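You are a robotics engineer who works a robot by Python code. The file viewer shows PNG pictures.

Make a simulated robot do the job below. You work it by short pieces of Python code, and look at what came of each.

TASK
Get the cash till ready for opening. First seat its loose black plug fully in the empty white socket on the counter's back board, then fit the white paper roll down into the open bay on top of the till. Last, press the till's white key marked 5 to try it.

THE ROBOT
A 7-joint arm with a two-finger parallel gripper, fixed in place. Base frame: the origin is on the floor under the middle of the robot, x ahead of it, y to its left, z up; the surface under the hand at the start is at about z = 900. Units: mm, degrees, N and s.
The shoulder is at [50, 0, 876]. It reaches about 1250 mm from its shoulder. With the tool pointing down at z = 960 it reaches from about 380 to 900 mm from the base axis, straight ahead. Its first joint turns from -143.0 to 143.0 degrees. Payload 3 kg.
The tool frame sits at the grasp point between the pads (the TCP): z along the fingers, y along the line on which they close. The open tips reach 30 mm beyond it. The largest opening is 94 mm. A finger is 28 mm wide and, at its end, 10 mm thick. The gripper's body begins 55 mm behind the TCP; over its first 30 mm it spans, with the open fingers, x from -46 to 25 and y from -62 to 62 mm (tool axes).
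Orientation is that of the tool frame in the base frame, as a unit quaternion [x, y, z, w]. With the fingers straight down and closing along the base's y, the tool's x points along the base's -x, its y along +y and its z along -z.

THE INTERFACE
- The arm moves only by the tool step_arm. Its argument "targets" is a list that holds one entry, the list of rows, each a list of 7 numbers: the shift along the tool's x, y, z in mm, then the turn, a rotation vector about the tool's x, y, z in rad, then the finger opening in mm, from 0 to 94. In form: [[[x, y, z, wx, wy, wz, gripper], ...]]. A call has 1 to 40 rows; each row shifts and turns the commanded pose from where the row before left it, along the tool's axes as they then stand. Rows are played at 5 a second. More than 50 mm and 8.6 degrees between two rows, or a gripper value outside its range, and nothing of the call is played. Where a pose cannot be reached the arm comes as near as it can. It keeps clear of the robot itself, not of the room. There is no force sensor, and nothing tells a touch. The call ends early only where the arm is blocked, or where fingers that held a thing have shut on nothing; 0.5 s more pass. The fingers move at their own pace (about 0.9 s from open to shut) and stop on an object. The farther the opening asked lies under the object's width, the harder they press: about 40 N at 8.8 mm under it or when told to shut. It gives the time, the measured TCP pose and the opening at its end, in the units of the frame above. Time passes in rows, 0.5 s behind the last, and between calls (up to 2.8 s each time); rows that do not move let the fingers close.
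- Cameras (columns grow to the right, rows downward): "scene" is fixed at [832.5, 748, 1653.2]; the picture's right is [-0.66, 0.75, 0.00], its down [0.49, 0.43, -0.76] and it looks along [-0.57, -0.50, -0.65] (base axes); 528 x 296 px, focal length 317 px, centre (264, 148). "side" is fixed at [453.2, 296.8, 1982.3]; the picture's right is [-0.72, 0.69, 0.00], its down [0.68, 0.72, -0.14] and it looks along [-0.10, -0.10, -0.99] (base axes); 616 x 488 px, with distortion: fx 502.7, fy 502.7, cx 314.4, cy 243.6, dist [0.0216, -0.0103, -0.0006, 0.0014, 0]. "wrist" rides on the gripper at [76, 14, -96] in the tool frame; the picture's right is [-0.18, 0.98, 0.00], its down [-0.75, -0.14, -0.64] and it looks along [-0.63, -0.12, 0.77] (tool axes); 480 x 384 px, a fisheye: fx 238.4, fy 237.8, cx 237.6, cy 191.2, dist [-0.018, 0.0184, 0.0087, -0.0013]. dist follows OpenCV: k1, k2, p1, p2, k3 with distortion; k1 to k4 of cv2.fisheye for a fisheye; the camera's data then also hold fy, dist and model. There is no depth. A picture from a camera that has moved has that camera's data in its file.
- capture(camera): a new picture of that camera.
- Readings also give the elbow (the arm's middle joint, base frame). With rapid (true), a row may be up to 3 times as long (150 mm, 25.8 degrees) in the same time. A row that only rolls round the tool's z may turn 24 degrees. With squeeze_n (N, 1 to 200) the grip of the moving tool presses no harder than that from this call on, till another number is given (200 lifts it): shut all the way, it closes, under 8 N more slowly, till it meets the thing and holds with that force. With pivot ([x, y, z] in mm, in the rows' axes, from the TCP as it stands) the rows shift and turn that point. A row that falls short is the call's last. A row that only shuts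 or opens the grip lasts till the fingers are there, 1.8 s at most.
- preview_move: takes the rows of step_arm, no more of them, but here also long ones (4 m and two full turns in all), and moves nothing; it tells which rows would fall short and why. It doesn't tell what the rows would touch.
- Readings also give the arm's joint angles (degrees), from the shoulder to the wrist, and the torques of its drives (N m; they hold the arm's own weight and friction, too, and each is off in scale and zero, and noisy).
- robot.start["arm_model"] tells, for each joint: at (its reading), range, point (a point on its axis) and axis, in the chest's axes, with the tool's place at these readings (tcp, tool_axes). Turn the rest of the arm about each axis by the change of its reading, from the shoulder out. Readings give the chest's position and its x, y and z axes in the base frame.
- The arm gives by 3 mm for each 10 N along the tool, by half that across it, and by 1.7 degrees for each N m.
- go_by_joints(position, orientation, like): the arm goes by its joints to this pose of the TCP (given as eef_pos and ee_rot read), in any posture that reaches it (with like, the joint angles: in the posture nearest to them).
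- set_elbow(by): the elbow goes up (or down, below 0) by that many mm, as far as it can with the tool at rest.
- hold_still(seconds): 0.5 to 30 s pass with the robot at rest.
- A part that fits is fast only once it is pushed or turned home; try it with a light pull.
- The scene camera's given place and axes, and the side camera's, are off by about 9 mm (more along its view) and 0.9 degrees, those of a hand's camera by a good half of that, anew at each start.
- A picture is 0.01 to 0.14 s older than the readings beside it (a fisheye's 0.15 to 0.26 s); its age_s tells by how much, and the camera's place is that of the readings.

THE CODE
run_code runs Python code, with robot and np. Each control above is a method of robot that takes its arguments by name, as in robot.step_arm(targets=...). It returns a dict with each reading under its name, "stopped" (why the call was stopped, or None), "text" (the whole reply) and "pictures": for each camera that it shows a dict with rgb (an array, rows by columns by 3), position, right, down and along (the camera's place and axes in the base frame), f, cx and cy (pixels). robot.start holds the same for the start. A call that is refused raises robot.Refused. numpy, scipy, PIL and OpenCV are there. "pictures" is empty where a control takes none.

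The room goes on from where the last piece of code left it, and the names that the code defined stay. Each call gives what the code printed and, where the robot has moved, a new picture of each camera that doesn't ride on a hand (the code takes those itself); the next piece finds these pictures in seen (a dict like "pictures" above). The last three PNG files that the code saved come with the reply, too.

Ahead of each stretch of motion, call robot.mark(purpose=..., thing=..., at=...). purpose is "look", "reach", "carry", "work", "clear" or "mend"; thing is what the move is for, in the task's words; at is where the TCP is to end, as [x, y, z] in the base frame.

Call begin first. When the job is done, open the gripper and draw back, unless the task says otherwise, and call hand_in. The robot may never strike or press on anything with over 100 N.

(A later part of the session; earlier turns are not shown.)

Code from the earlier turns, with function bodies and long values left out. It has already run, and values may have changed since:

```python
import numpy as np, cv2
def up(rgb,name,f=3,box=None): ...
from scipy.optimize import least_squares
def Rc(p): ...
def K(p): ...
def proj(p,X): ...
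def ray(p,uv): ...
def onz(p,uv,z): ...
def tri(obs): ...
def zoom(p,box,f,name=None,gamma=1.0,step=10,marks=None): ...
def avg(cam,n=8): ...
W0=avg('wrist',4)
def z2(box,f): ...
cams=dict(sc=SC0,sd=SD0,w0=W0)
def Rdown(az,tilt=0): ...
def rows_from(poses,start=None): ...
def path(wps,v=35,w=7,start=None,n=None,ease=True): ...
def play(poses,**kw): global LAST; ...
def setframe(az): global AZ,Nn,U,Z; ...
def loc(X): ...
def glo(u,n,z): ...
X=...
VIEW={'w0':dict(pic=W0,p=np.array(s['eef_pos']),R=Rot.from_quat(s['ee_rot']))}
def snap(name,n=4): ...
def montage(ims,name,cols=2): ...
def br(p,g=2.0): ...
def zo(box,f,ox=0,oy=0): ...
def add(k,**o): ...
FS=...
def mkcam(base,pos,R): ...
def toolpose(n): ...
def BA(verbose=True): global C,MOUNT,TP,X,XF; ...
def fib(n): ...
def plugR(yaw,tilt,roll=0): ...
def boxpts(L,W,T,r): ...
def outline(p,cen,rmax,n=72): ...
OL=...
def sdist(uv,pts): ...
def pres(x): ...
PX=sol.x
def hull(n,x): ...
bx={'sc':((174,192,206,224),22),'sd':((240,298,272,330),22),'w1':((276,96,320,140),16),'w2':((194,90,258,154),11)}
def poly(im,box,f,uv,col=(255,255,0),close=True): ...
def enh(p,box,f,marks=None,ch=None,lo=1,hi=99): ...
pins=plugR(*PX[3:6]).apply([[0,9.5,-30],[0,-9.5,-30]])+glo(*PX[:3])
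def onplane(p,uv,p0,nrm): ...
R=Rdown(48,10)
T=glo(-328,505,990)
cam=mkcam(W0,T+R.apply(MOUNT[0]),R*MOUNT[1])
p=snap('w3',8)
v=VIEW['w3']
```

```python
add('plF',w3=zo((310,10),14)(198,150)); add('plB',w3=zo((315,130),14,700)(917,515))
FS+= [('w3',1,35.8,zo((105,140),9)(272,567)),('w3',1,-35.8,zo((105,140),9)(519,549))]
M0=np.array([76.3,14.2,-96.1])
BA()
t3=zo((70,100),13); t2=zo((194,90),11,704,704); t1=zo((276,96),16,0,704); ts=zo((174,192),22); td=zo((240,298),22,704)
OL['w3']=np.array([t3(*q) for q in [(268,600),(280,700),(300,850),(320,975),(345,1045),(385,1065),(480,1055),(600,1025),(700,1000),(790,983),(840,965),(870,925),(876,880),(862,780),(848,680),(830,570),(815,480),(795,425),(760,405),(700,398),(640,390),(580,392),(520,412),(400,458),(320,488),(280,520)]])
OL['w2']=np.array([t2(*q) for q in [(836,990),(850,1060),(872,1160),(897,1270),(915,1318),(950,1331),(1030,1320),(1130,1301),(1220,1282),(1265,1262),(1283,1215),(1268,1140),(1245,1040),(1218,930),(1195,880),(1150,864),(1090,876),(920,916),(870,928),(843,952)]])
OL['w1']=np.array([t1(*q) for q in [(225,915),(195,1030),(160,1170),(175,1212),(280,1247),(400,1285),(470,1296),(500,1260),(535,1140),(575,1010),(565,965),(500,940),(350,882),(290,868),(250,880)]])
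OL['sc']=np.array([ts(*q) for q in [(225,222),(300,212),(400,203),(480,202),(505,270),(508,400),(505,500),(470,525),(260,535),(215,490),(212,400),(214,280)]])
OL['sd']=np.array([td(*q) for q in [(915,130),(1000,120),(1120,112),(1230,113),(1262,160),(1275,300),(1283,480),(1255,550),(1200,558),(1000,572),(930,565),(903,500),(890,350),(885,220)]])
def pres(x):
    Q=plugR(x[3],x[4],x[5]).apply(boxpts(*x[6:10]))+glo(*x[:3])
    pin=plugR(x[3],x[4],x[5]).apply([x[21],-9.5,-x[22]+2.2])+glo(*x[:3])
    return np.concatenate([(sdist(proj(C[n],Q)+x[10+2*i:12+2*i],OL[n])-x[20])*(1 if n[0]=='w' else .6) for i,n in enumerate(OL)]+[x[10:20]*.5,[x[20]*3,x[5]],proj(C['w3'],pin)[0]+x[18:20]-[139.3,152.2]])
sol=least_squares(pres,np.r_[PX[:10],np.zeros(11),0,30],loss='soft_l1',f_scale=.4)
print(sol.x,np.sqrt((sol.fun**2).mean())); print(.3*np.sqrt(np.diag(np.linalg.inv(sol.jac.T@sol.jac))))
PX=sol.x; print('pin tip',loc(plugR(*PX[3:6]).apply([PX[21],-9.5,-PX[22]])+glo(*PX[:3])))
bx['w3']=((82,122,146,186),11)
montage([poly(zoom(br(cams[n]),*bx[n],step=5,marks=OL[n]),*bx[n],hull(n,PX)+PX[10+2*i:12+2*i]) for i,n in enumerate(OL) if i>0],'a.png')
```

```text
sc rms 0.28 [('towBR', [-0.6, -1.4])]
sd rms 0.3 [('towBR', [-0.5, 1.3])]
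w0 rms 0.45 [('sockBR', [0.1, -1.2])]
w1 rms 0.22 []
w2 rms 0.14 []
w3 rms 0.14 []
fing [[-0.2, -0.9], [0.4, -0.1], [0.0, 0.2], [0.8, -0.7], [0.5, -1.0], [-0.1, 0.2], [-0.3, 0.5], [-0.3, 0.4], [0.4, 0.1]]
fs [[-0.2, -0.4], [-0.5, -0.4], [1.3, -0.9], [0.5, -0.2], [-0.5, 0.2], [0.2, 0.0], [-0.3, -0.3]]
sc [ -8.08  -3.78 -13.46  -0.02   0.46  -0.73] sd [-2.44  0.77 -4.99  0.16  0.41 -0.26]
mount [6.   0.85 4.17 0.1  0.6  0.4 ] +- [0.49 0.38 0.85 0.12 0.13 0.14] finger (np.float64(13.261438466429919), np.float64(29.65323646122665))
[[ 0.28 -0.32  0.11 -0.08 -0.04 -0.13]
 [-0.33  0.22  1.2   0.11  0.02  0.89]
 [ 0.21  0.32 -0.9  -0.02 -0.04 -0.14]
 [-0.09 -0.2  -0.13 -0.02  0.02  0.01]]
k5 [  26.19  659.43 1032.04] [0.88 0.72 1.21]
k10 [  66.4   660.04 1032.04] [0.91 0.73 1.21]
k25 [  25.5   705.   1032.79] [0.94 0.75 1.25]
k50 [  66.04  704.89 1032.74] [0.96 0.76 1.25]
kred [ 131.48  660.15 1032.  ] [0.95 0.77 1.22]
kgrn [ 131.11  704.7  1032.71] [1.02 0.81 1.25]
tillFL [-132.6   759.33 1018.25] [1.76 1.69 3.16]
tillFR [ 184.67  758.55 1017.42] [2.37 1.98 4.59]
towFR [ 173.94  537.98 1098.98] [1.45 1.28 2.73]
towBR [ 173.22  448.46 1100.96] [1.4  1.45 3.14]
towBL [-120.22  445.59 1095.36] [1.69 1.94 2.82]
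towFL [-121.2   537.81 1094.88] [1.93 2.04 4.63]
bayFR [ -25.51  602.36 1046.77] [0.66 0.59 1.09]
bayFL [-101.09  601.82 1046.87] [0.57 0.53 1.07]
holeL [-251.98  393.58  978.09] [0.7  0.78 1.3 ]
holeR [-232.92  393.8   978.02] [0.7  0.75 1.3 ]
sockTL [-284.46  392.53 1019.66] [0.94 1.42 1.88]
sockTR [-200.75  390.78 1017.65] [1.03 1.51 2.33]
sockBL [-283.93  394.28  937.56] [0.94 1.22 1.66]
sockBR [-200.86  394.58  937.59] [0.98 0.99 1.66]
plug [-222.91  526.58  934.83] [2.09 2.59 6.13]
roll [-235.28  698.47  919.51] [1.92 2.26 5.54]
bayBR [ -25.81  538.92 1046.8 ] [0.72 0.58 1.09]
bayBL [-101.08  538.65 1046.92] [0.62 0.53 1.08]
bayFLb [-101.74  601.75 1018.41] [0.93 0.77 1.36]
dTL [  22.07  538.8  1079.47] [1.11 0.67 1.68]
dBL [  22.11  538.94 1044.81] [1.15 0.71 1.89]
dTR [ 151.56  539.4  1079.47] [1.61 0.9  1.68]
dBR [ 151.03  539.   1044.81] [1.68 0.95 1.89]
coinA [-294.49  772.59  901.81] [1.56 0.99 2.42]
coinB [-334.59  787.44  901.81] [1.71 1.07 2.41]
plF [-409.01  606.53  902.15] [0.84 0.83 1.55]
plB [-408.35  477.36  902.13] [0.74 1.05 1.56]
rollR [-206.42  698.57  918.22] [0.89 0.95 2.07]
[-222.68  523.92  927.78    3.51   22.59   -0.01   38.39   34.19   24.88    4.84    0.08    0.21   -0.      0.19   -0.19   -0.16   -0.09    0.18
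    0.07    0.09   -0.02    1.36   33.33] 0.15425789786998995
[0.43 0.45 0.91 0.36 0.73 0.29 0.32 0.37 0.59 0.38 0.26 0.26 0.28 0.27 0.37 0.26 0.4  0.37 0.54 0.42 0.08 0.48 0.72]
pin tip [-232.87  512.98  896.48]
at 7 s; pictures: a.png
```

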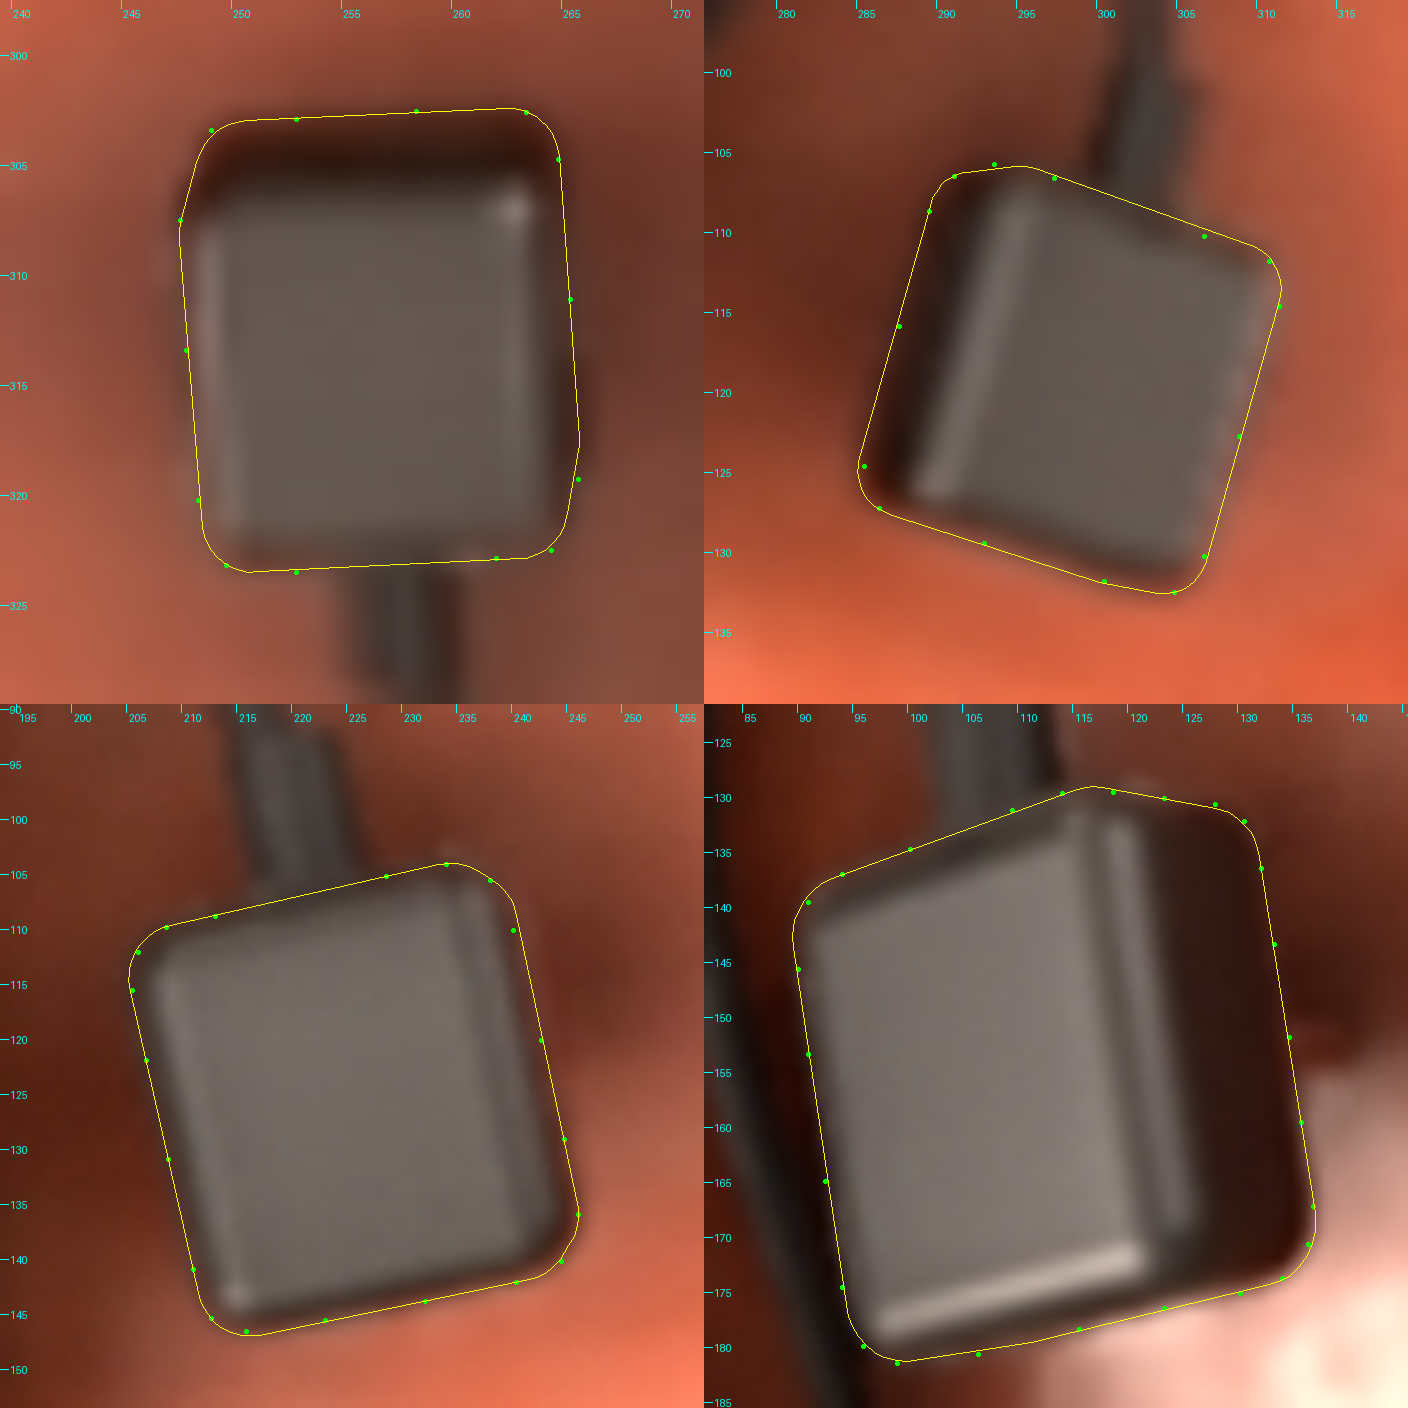

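```python
PC=np.array([-7,0,24.])
Rg=Rdown(AZ+PX[3],18); Tg=glo(*PX[:3])-Rg.apply(PC); Tp=Tg-Rg.apply([0,0,40])
print(loc(Tg),loc(Tp))
robot.mark(purpose='reach',thing='black plug',at=[float(x) for x in Tg])
r=play(path([(Tp,Rg,50)],v=30,w=6))
p=snap('w4',8)
def wcam(n):
    t,R=toolpose(n); return mkcam(cams[n],t+R.apply(MOUNT[0]),R*MOUNT[1])
C['w4']=wcam('w4'); bx['w4']=((185,115,285,215),13)
poly(zoom(br(p),*bx['w4'],step=5),*bx['w4'],hull('w4',PX)).save('a.png'); zoom(p,(0,0,480,384),3,'b.png',0.8,step=20)
v=VIEW['w4']; print(v['R'].inv().apply(p['position']-v['p']),v['cR'].inv().apply(p['position']-v['cp']))
```

```text
[-222.73  523.16  952.76] [-223.48  510.82  990.81]
time: 9.2
eef_pos: [518.4, 204.8, 990.6]
ee_rot: [0.899, 0.409, 0.141, -0.063]
opening: 51.0
joint angles: [-20.9, 3.5, 4.8, 31.5, -0.9, 9.3, 149.7]
joint torques: [0.41, -14.39, -1.44, -3.49, 0.37, -0.31, 0.05]
elbow: [319.1, 60.6, 1425.2]
joints allow a turn about the tool's z of: [70.0, -360.0]
chest position: [-0.4, 0.7, 960.5]
chest axes: [[1.0, 0.0, -0.0001], [0.0, 1.0, 0.0], [0.0001, 0.0, 1.0]]
stopped None | meas-cmd [ 0.24 -1.1  -0.21] [-0.25  0.06  0.1 ]
[ 77.    13.87 -96.05] [ 76.71  14.46 -95.78]
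at 9 s; pictures: scene, side, a.png, b.png
```

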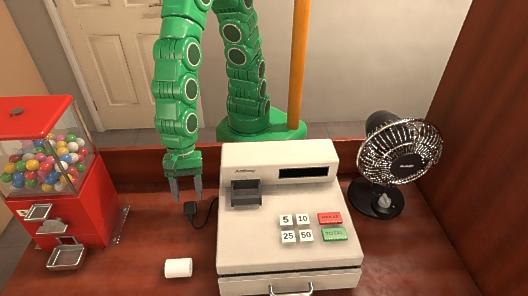

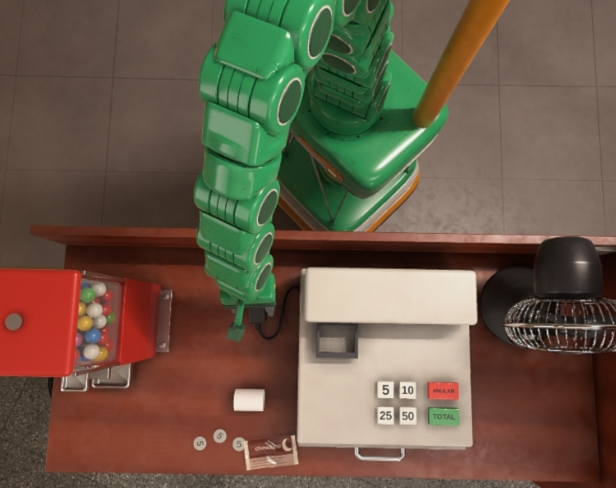

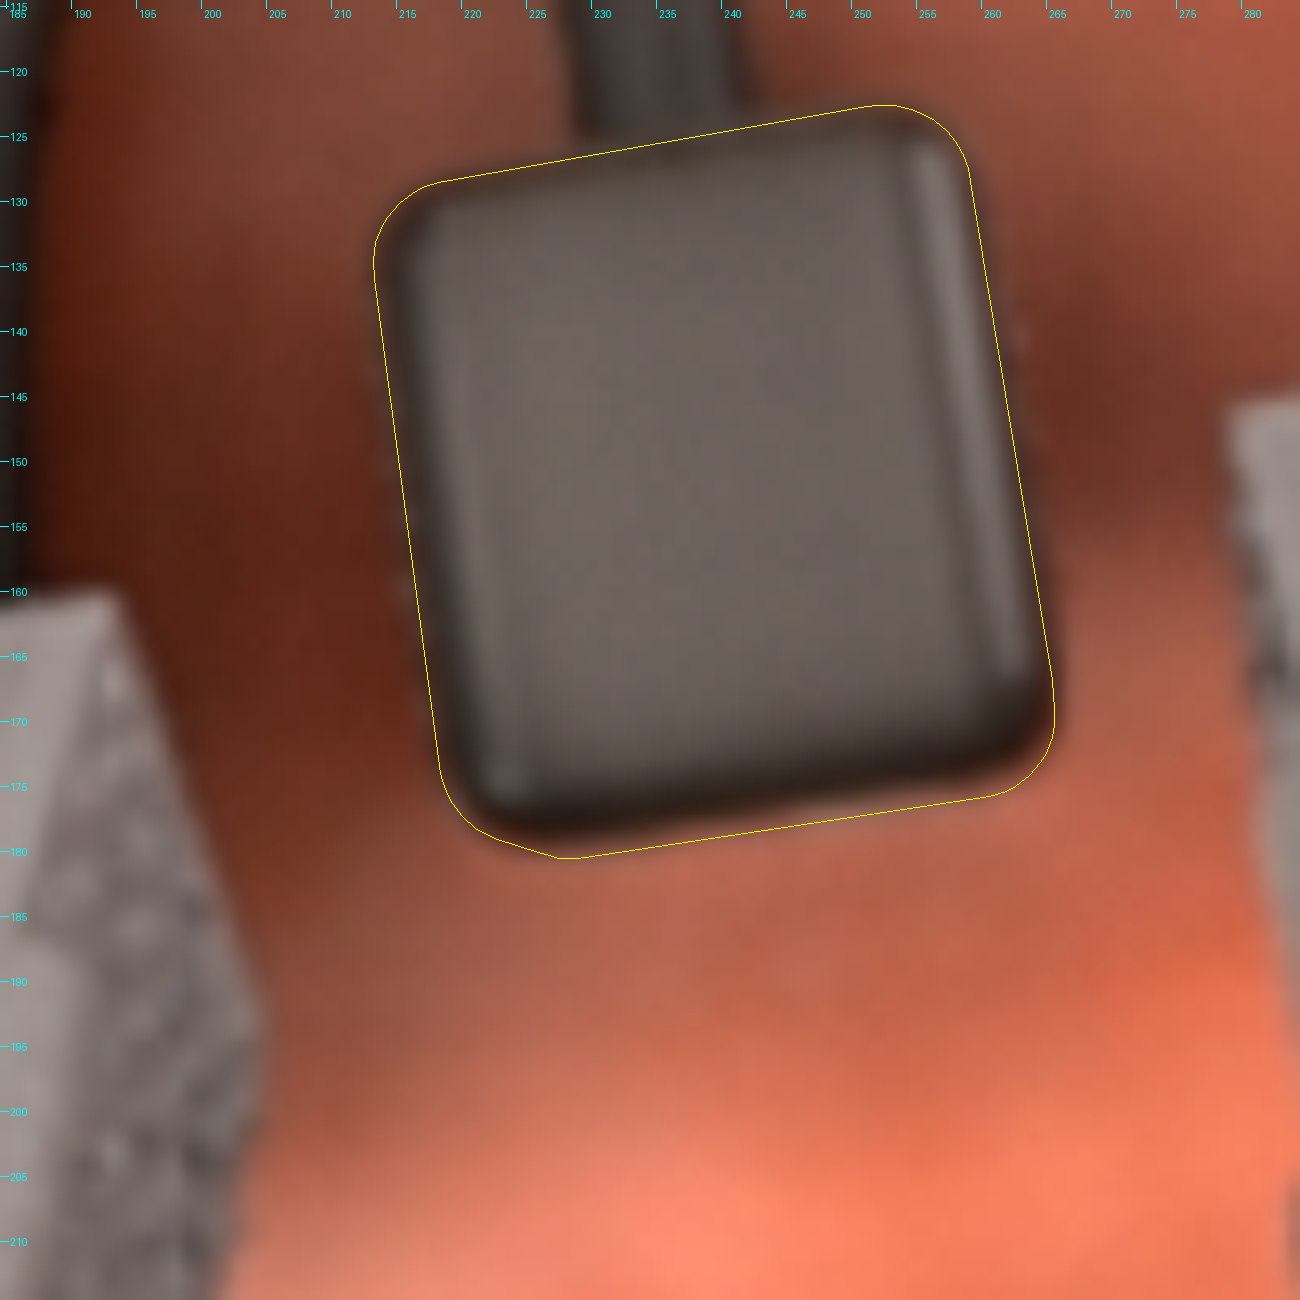

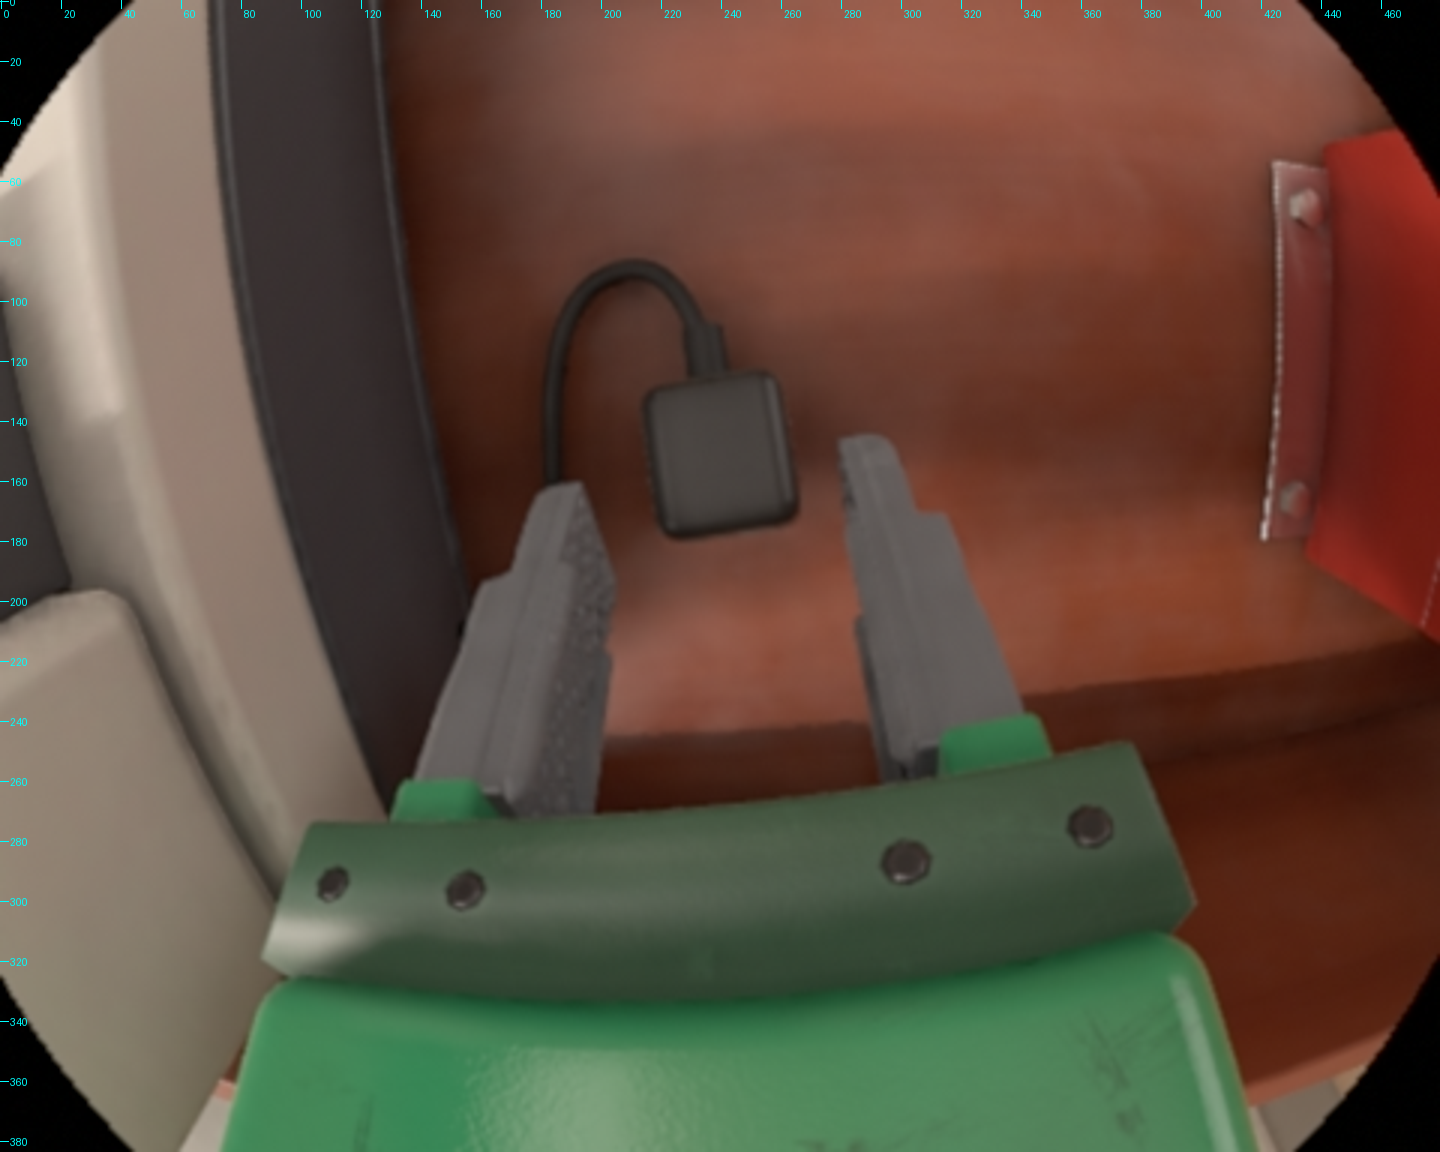

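```python
t4=zo((185,115),13)
OL['w4']=np.array([t4(*q) for q in [(372,270),(385,400),(402,540),(420,660),(440,770),(475,830),(550,848),(650,836),(800,810),(950,790),(1030,770),(1060,710),(1048,600),(1020,440),(995,280),(975,175),(940,120),(880,108),(780,122),(540,165),(450,181),(392,210)]])
def pres(x):
    Q=plugR(x[3],x[4],x[5]).apply(boxpts(*x[6:10]))+glo(*x[:3]); o=x[13:].reshape(-1,2)
    pin=plugR(x[3],x[4],x[5]).apply([x[11],-9.5,-x[12]+2.2])+glo(*x[:3])
    return np.concatenate([(sdist(proj(C[n],Q)+o[i],OL[n])-x[10])*(1 if n[0]=='w' else .6) for i,n in enumerate(OL)]+[o.ravel()*.5,[x[10]*3,x[5]],proj(C['w3'],pin)[0]+o[4]-[139.3,152.2]])
sol=least_squares(pres,np.r_[PX[:10],0,0,31,np.zeros(2*len(OL))],loss='soft_l1',f_scale=.4)
print(sol.x,np.sqrt((sol.fun**2).mean())); print(.3*np.sqrt(np.diag(np.linalg.inv(sol.jac.T@sol.jac))))
assert np.linalg.norm(sol.x[:3]-PX[:3])<2.5
PX=sol.x
Rg=Rdown(AZ+PX[3],18); Tg=glo(*PX[:3])-Rg.apply(PC)
r=play(path([(Tg,Rg,50)],v=20,w=6))
snap('w5',8)
r=play([(Tg,Rg,0.)],squeeze_n=60)
snap('w6',8)
for n in('w5','w6'): C[n]=wcam(n); bx[n]=((185,130,295,240),8)
montage([poly(zoom(br(cams[n]),*bx[n],step=5),*bx[n],hull(n,PX)) for n in('w5','w6')],'a.png')
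```

```text
[-222.75  524.02  927.79    3.37   22.06    0.05   38.33   34.77   24.29    4.97   -0.04    1.12   33.51    0.1     0.17    0.03    0.14   -0.24
   -0.12   -0.15    0.21    0.      0.2    -0.08   -0.25] 0.19217359949027704
[0.32 0.37 0.84 0.27 0.66 0.28 0.3  0.29 0.53 0.28 0.08 0.46 0.72 0.23 0.25 0.25 0.25 0.31 0.22 0.31 0.32 0.49 0.36 0.41 0.4 ]
time: 10.7
eef_pos: [527.6, 214.1, 954.4]
ee_rot: [0.899, 0.409, 0.141, -0.063]
opening: 51.0
joint angles: [-21.4, 5.0, 4.7, 31.7, -0.2, 7.4, 148.9]
joint torques: [-0.35, -14.71, -1.13, -3.47, 0.5, 0.26, 0.01]
elbow: [341.6, 77.4, 1402.3]
joints allow a turn about the tool's z of: [70.0, -360.0]
chest position: [-0.4, 0.7, 960.5]
chest axes: [[1.0, 0.0, 0.0], [0.0, 1.0, 0.0], [0.0, 0.0, 1.0]]
stopped None | meas-cmd [ 1.18 -1.12  1.62] [-0.25  0.06  0.23]
time: 11.3
eef_pos: [526.4, 214.2, 953.6]
ee_rot: [0.9, 0.409, 0.141, -0.063]
opening: 38.8
joint angles: [-21.4, 5.1, 4.7, 31.7, -0.1, 7.4, 148.9]
joint torques: [-0.42, -15.59, -1.34, -3.07, 0.41, -0.32, 0.08]
elbow: [341.6, 77.4, 1402.3]
joints allow a turn about the tool's z of: [70.0, -360.0]
chest position: [-0.3, 0.7, 960.5]
chest axes: [[1.0, 0.0, -0.0001], [0.0, 1.0, 0.0], [0.0001, 0.0, 1.0]]
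stopped None | meas-cmd [-0.02 -1.02  0.82] [-0.26  0.08  0.19]
at 11 s; pictures: scene, side, a.png
```

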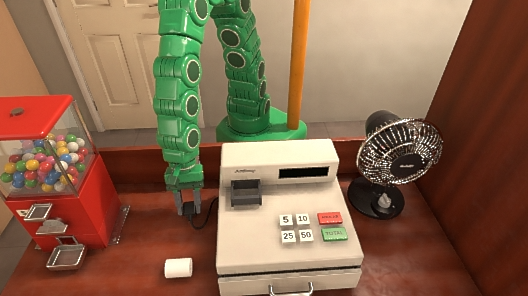

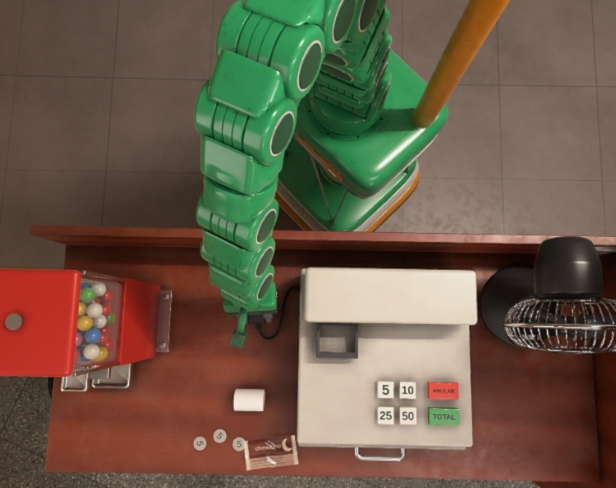

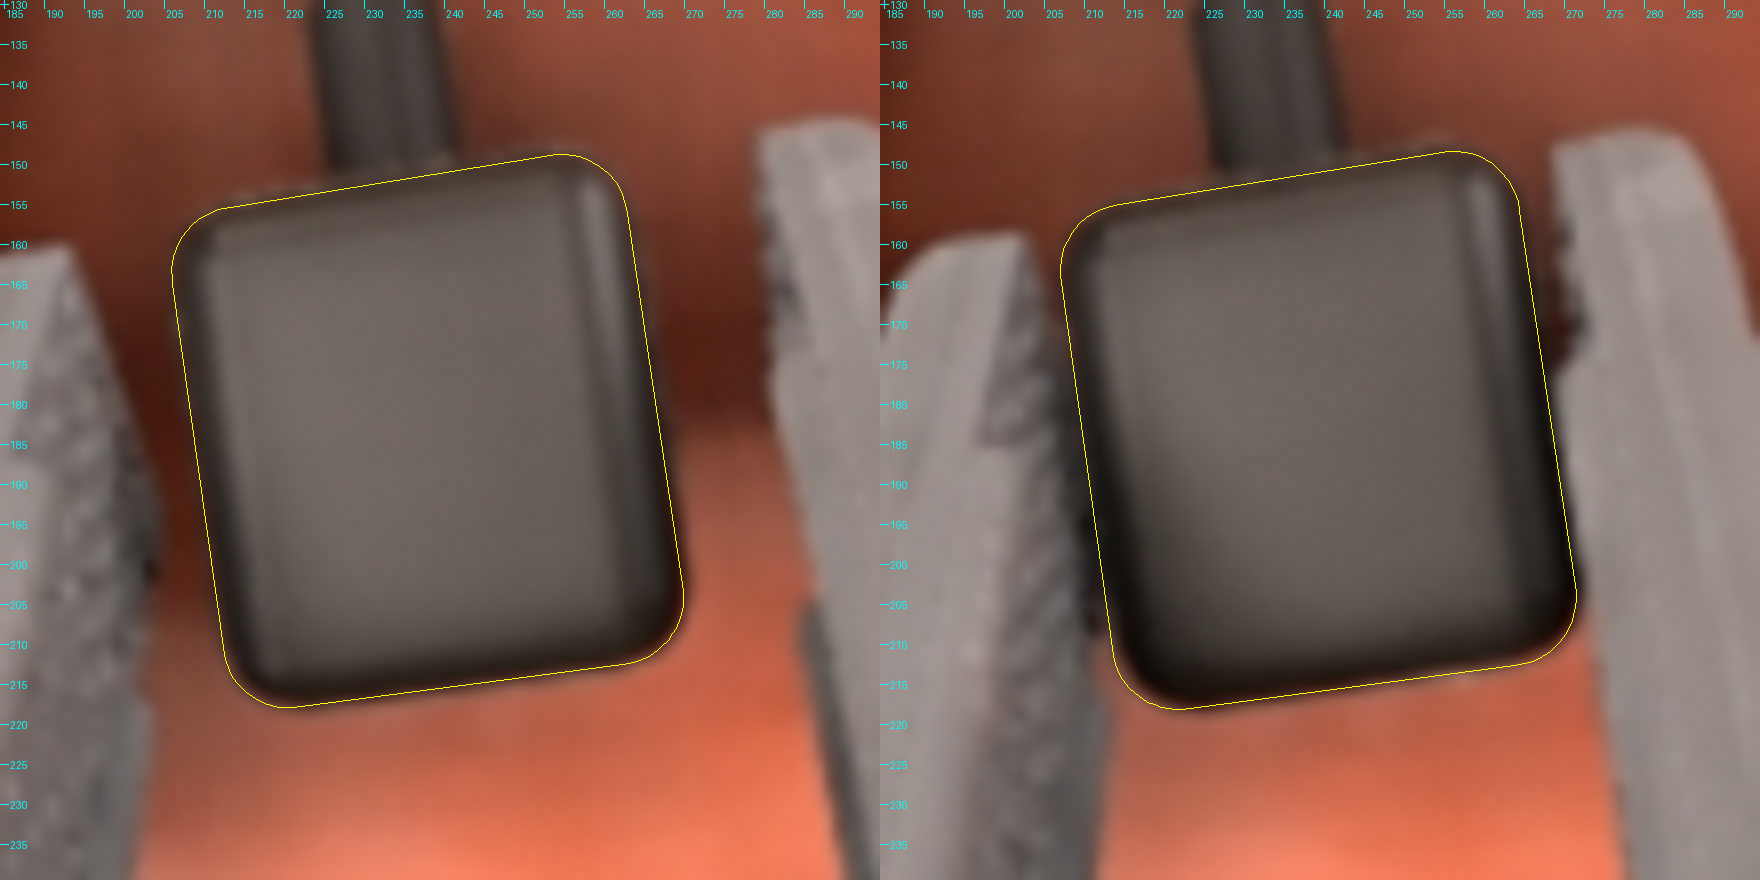

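```python
r=robot.hold_still(seconds=0.5); LAST=r; print(r['text'])
p=snap('w7',8)
zoom(br(p,1.6),(140,125,340,280),8,'a.png',step=10)
montage([zoom(br(W0,1.5),(110,160,190,280),9,step=5),zoom(br(VIEW['w7']['sc'],1.3),(170,180,210,230),20,step=5)],'b.png')
ct=C['tool']; ex=np.array([1.,0,0])
for uv in ((162.6,167.1),(151.3,192.8),(155.2,194.3)): print(onplane(ct,uv,13.3*ex,ex))
for uv in ((175.9,197.5),(169.5,220),(171.5,222.5)): print(onplane(ct,uv,-13.3*ex,ex))
```

```text
time: 11.8
eef_pos: [526.4, 214.2, 953.6]
ee_rot: [0.9, 0.409, 0.141, -0.063]
opening: 38.8
joint angles: [-21.4, 5.1, 4.7, 31.7, -0.1, 7.4, 148.9]
joint torques: [-0.17, -16.2, -2.05, -4.14, 0.42, -0.15, 0.05]
elbow: [341.6, 77.4, 1402.3]
chest position: [-0.3, 0.7, 960.5]
chest axes: [[1.0, 0.0, -0.0001], [0.0, 1.0, 0.0], [0.0001, 0.0, 1.0]]
[ 13.3  -46.5   28.45]
[ 13.3  -46.56   3.26]
[ 13.3  -43.51   1.32]
[-13.3  -47.35  29.72]
[-13.3  -47.27   8.07]
[-13.3  -45.34   5.62]
at 12 s; pictures: scene, side, a.png, b.png
```

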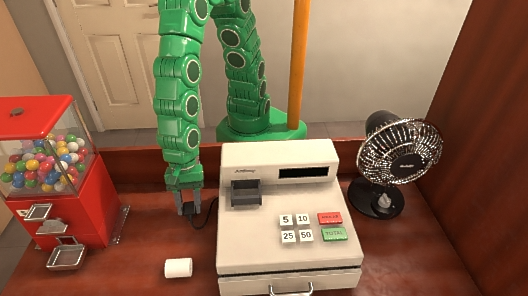

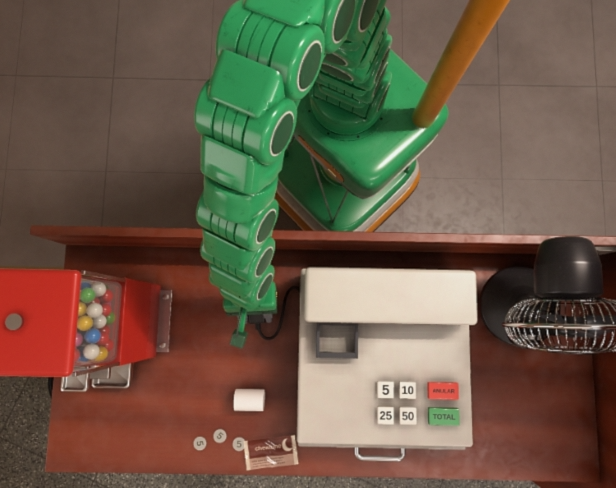

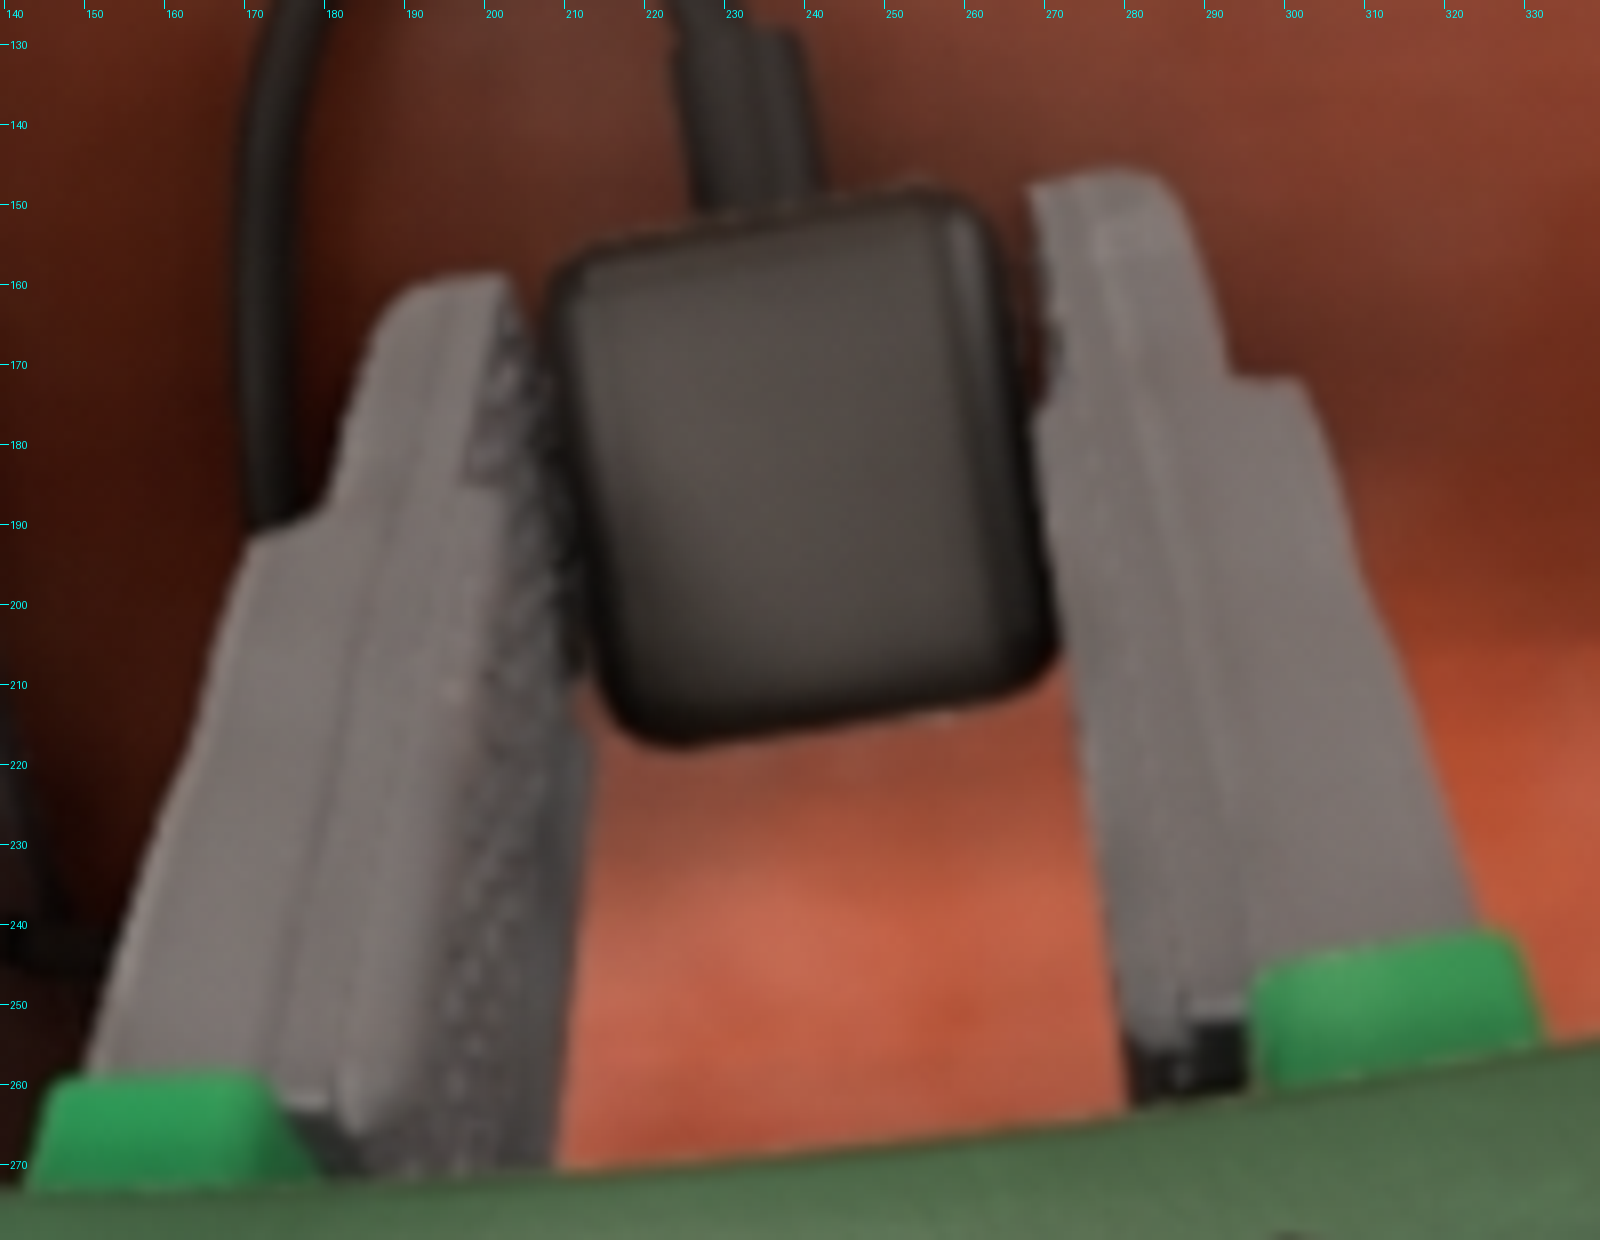

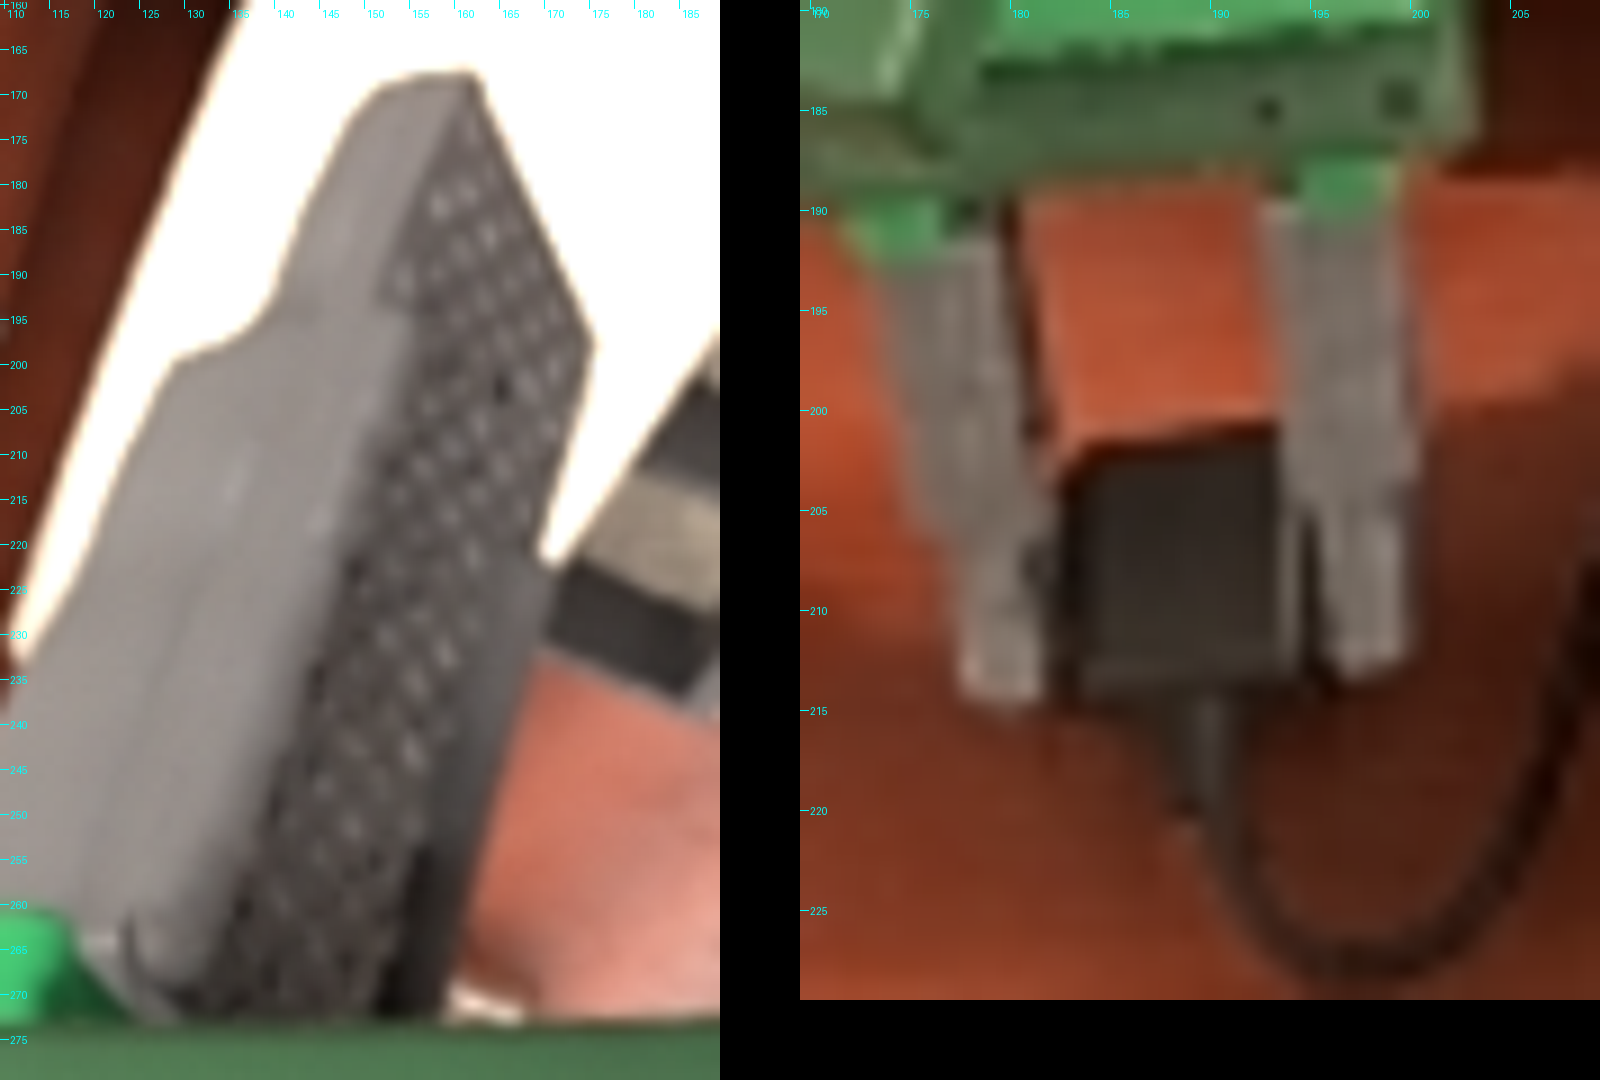

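```python
t,R_=toolpose('w7'); cur=R_.inv().apply(glo(*PX[:3])-t); print('plug in tool',cur)
PC=np.array([-4,0,30.]); sh=cur-PC; sh[1]=0
Tg2=Tg+Rg.apply(sh)
robot.mark(purpose='mend',thing='black plug',at=[float(x) for x in Tg2])
r=play([(Tg,Rg,46.),(Tg2,Rg,46.),(Tg2,Rg,46.),(Tg2,Rg,0.)],squeeze_n=60)
p=snap('w8',8); C['w8']=wcam('w8'); bx['w8']=((170,115,310,255),9)
poly(zoom(br(p,1.8),*bx['w8'],step=5),*bx['w8'],hull('w8',PX)).save('a.png')
```

```text
plug in tool [-6.6  -0.87 25.18]
time: 13.3
eef_pos: [524.2, 212.3, 958.0]
ee_rot: [0.9, 0.409, 0.141, -0.063]
opening: 35.0
joint angles: [-21.5, 4.8, 5.4, 31.8, -3.4, 7.6, 151.4]
joint torques: [-0.34, -14.83, -1.59, -3.6, 0.38, -0.16, 0.04]
elbow: [339.6, 69.6, 1403.3]
joints allow a turn about the tool's z of: [70.0, -360.0]
chest position: [-0.4, 0.7, 960.5]
chest axes: [[1.0, 0.0, -0.0001], [0.0, 1.0, 0.0], [0.0001, 0.0, 1.0]]
stopped None | meas-cmd [0.4  0.05 1.44] [-0.26  0.08  0.19]
at 13 s; pictures: scene, side, a.png
```

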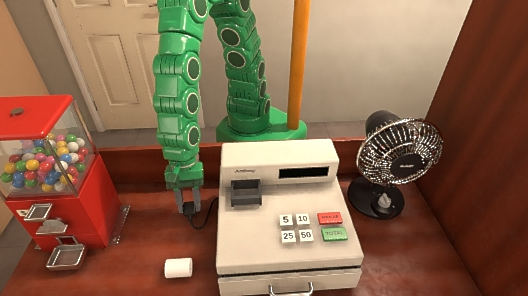

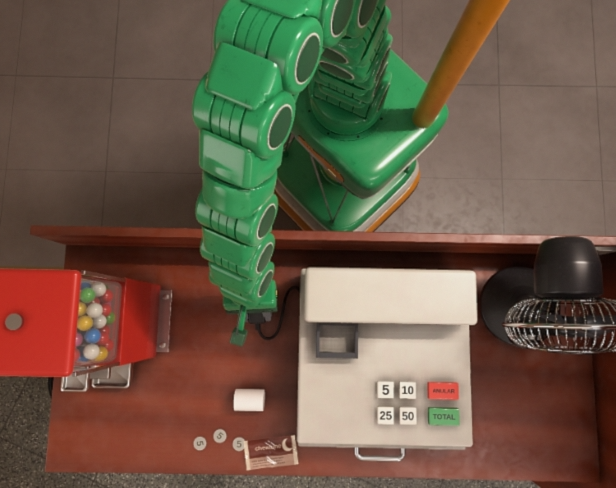

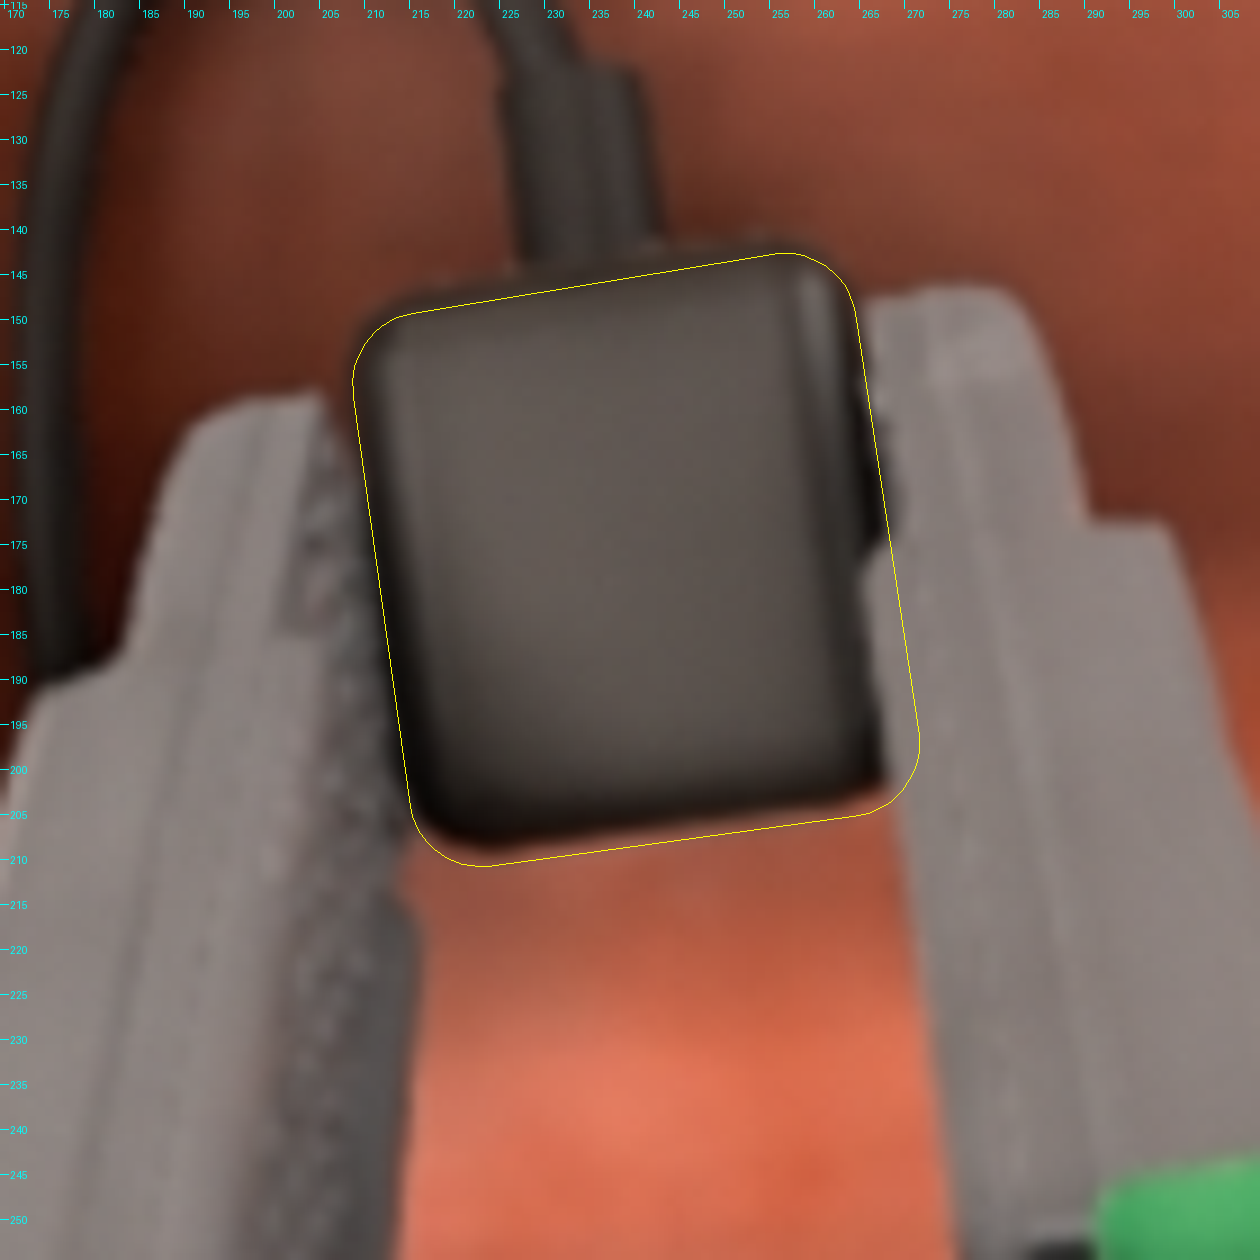

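```python
ims=[]
for k in ('plF','plB'):
    for n in ('w4','w5','w7','w8'):
        C[n]=wcam(n); uv=proj(C[n],X[k])[0]; u0,v0=int(uv[0])-10,int(uv[1])-10; print(k,n,u0,v0,uv)
        ims.append(zoom(br(cams[n],1.4),(u0,v0,u0+20,v0+20),20,step=5,marks=[uv]))
montage(ims,'a.png',4)
montage([zoom(br(cams[n],1.4),(0,0,480,384),2,step=40) for n in('w5','w8')],'b.png')
```

```text
plF w4 413 43 [423.94  53.92]
plF w5 440 53 [450.    63.54]
plF w7 441 53 [451.66  63.19]
plF w8 438 50 [448.19  60.58]
plB w4 410 169 [420.02 179.71]
plB w5 427 194 [437.97 204.41]
plB w7 429 194 [439.3  204.43]
plB w8 427 189 [437.44 199.85]
at 13 s; pictures: a.png, b.png
```

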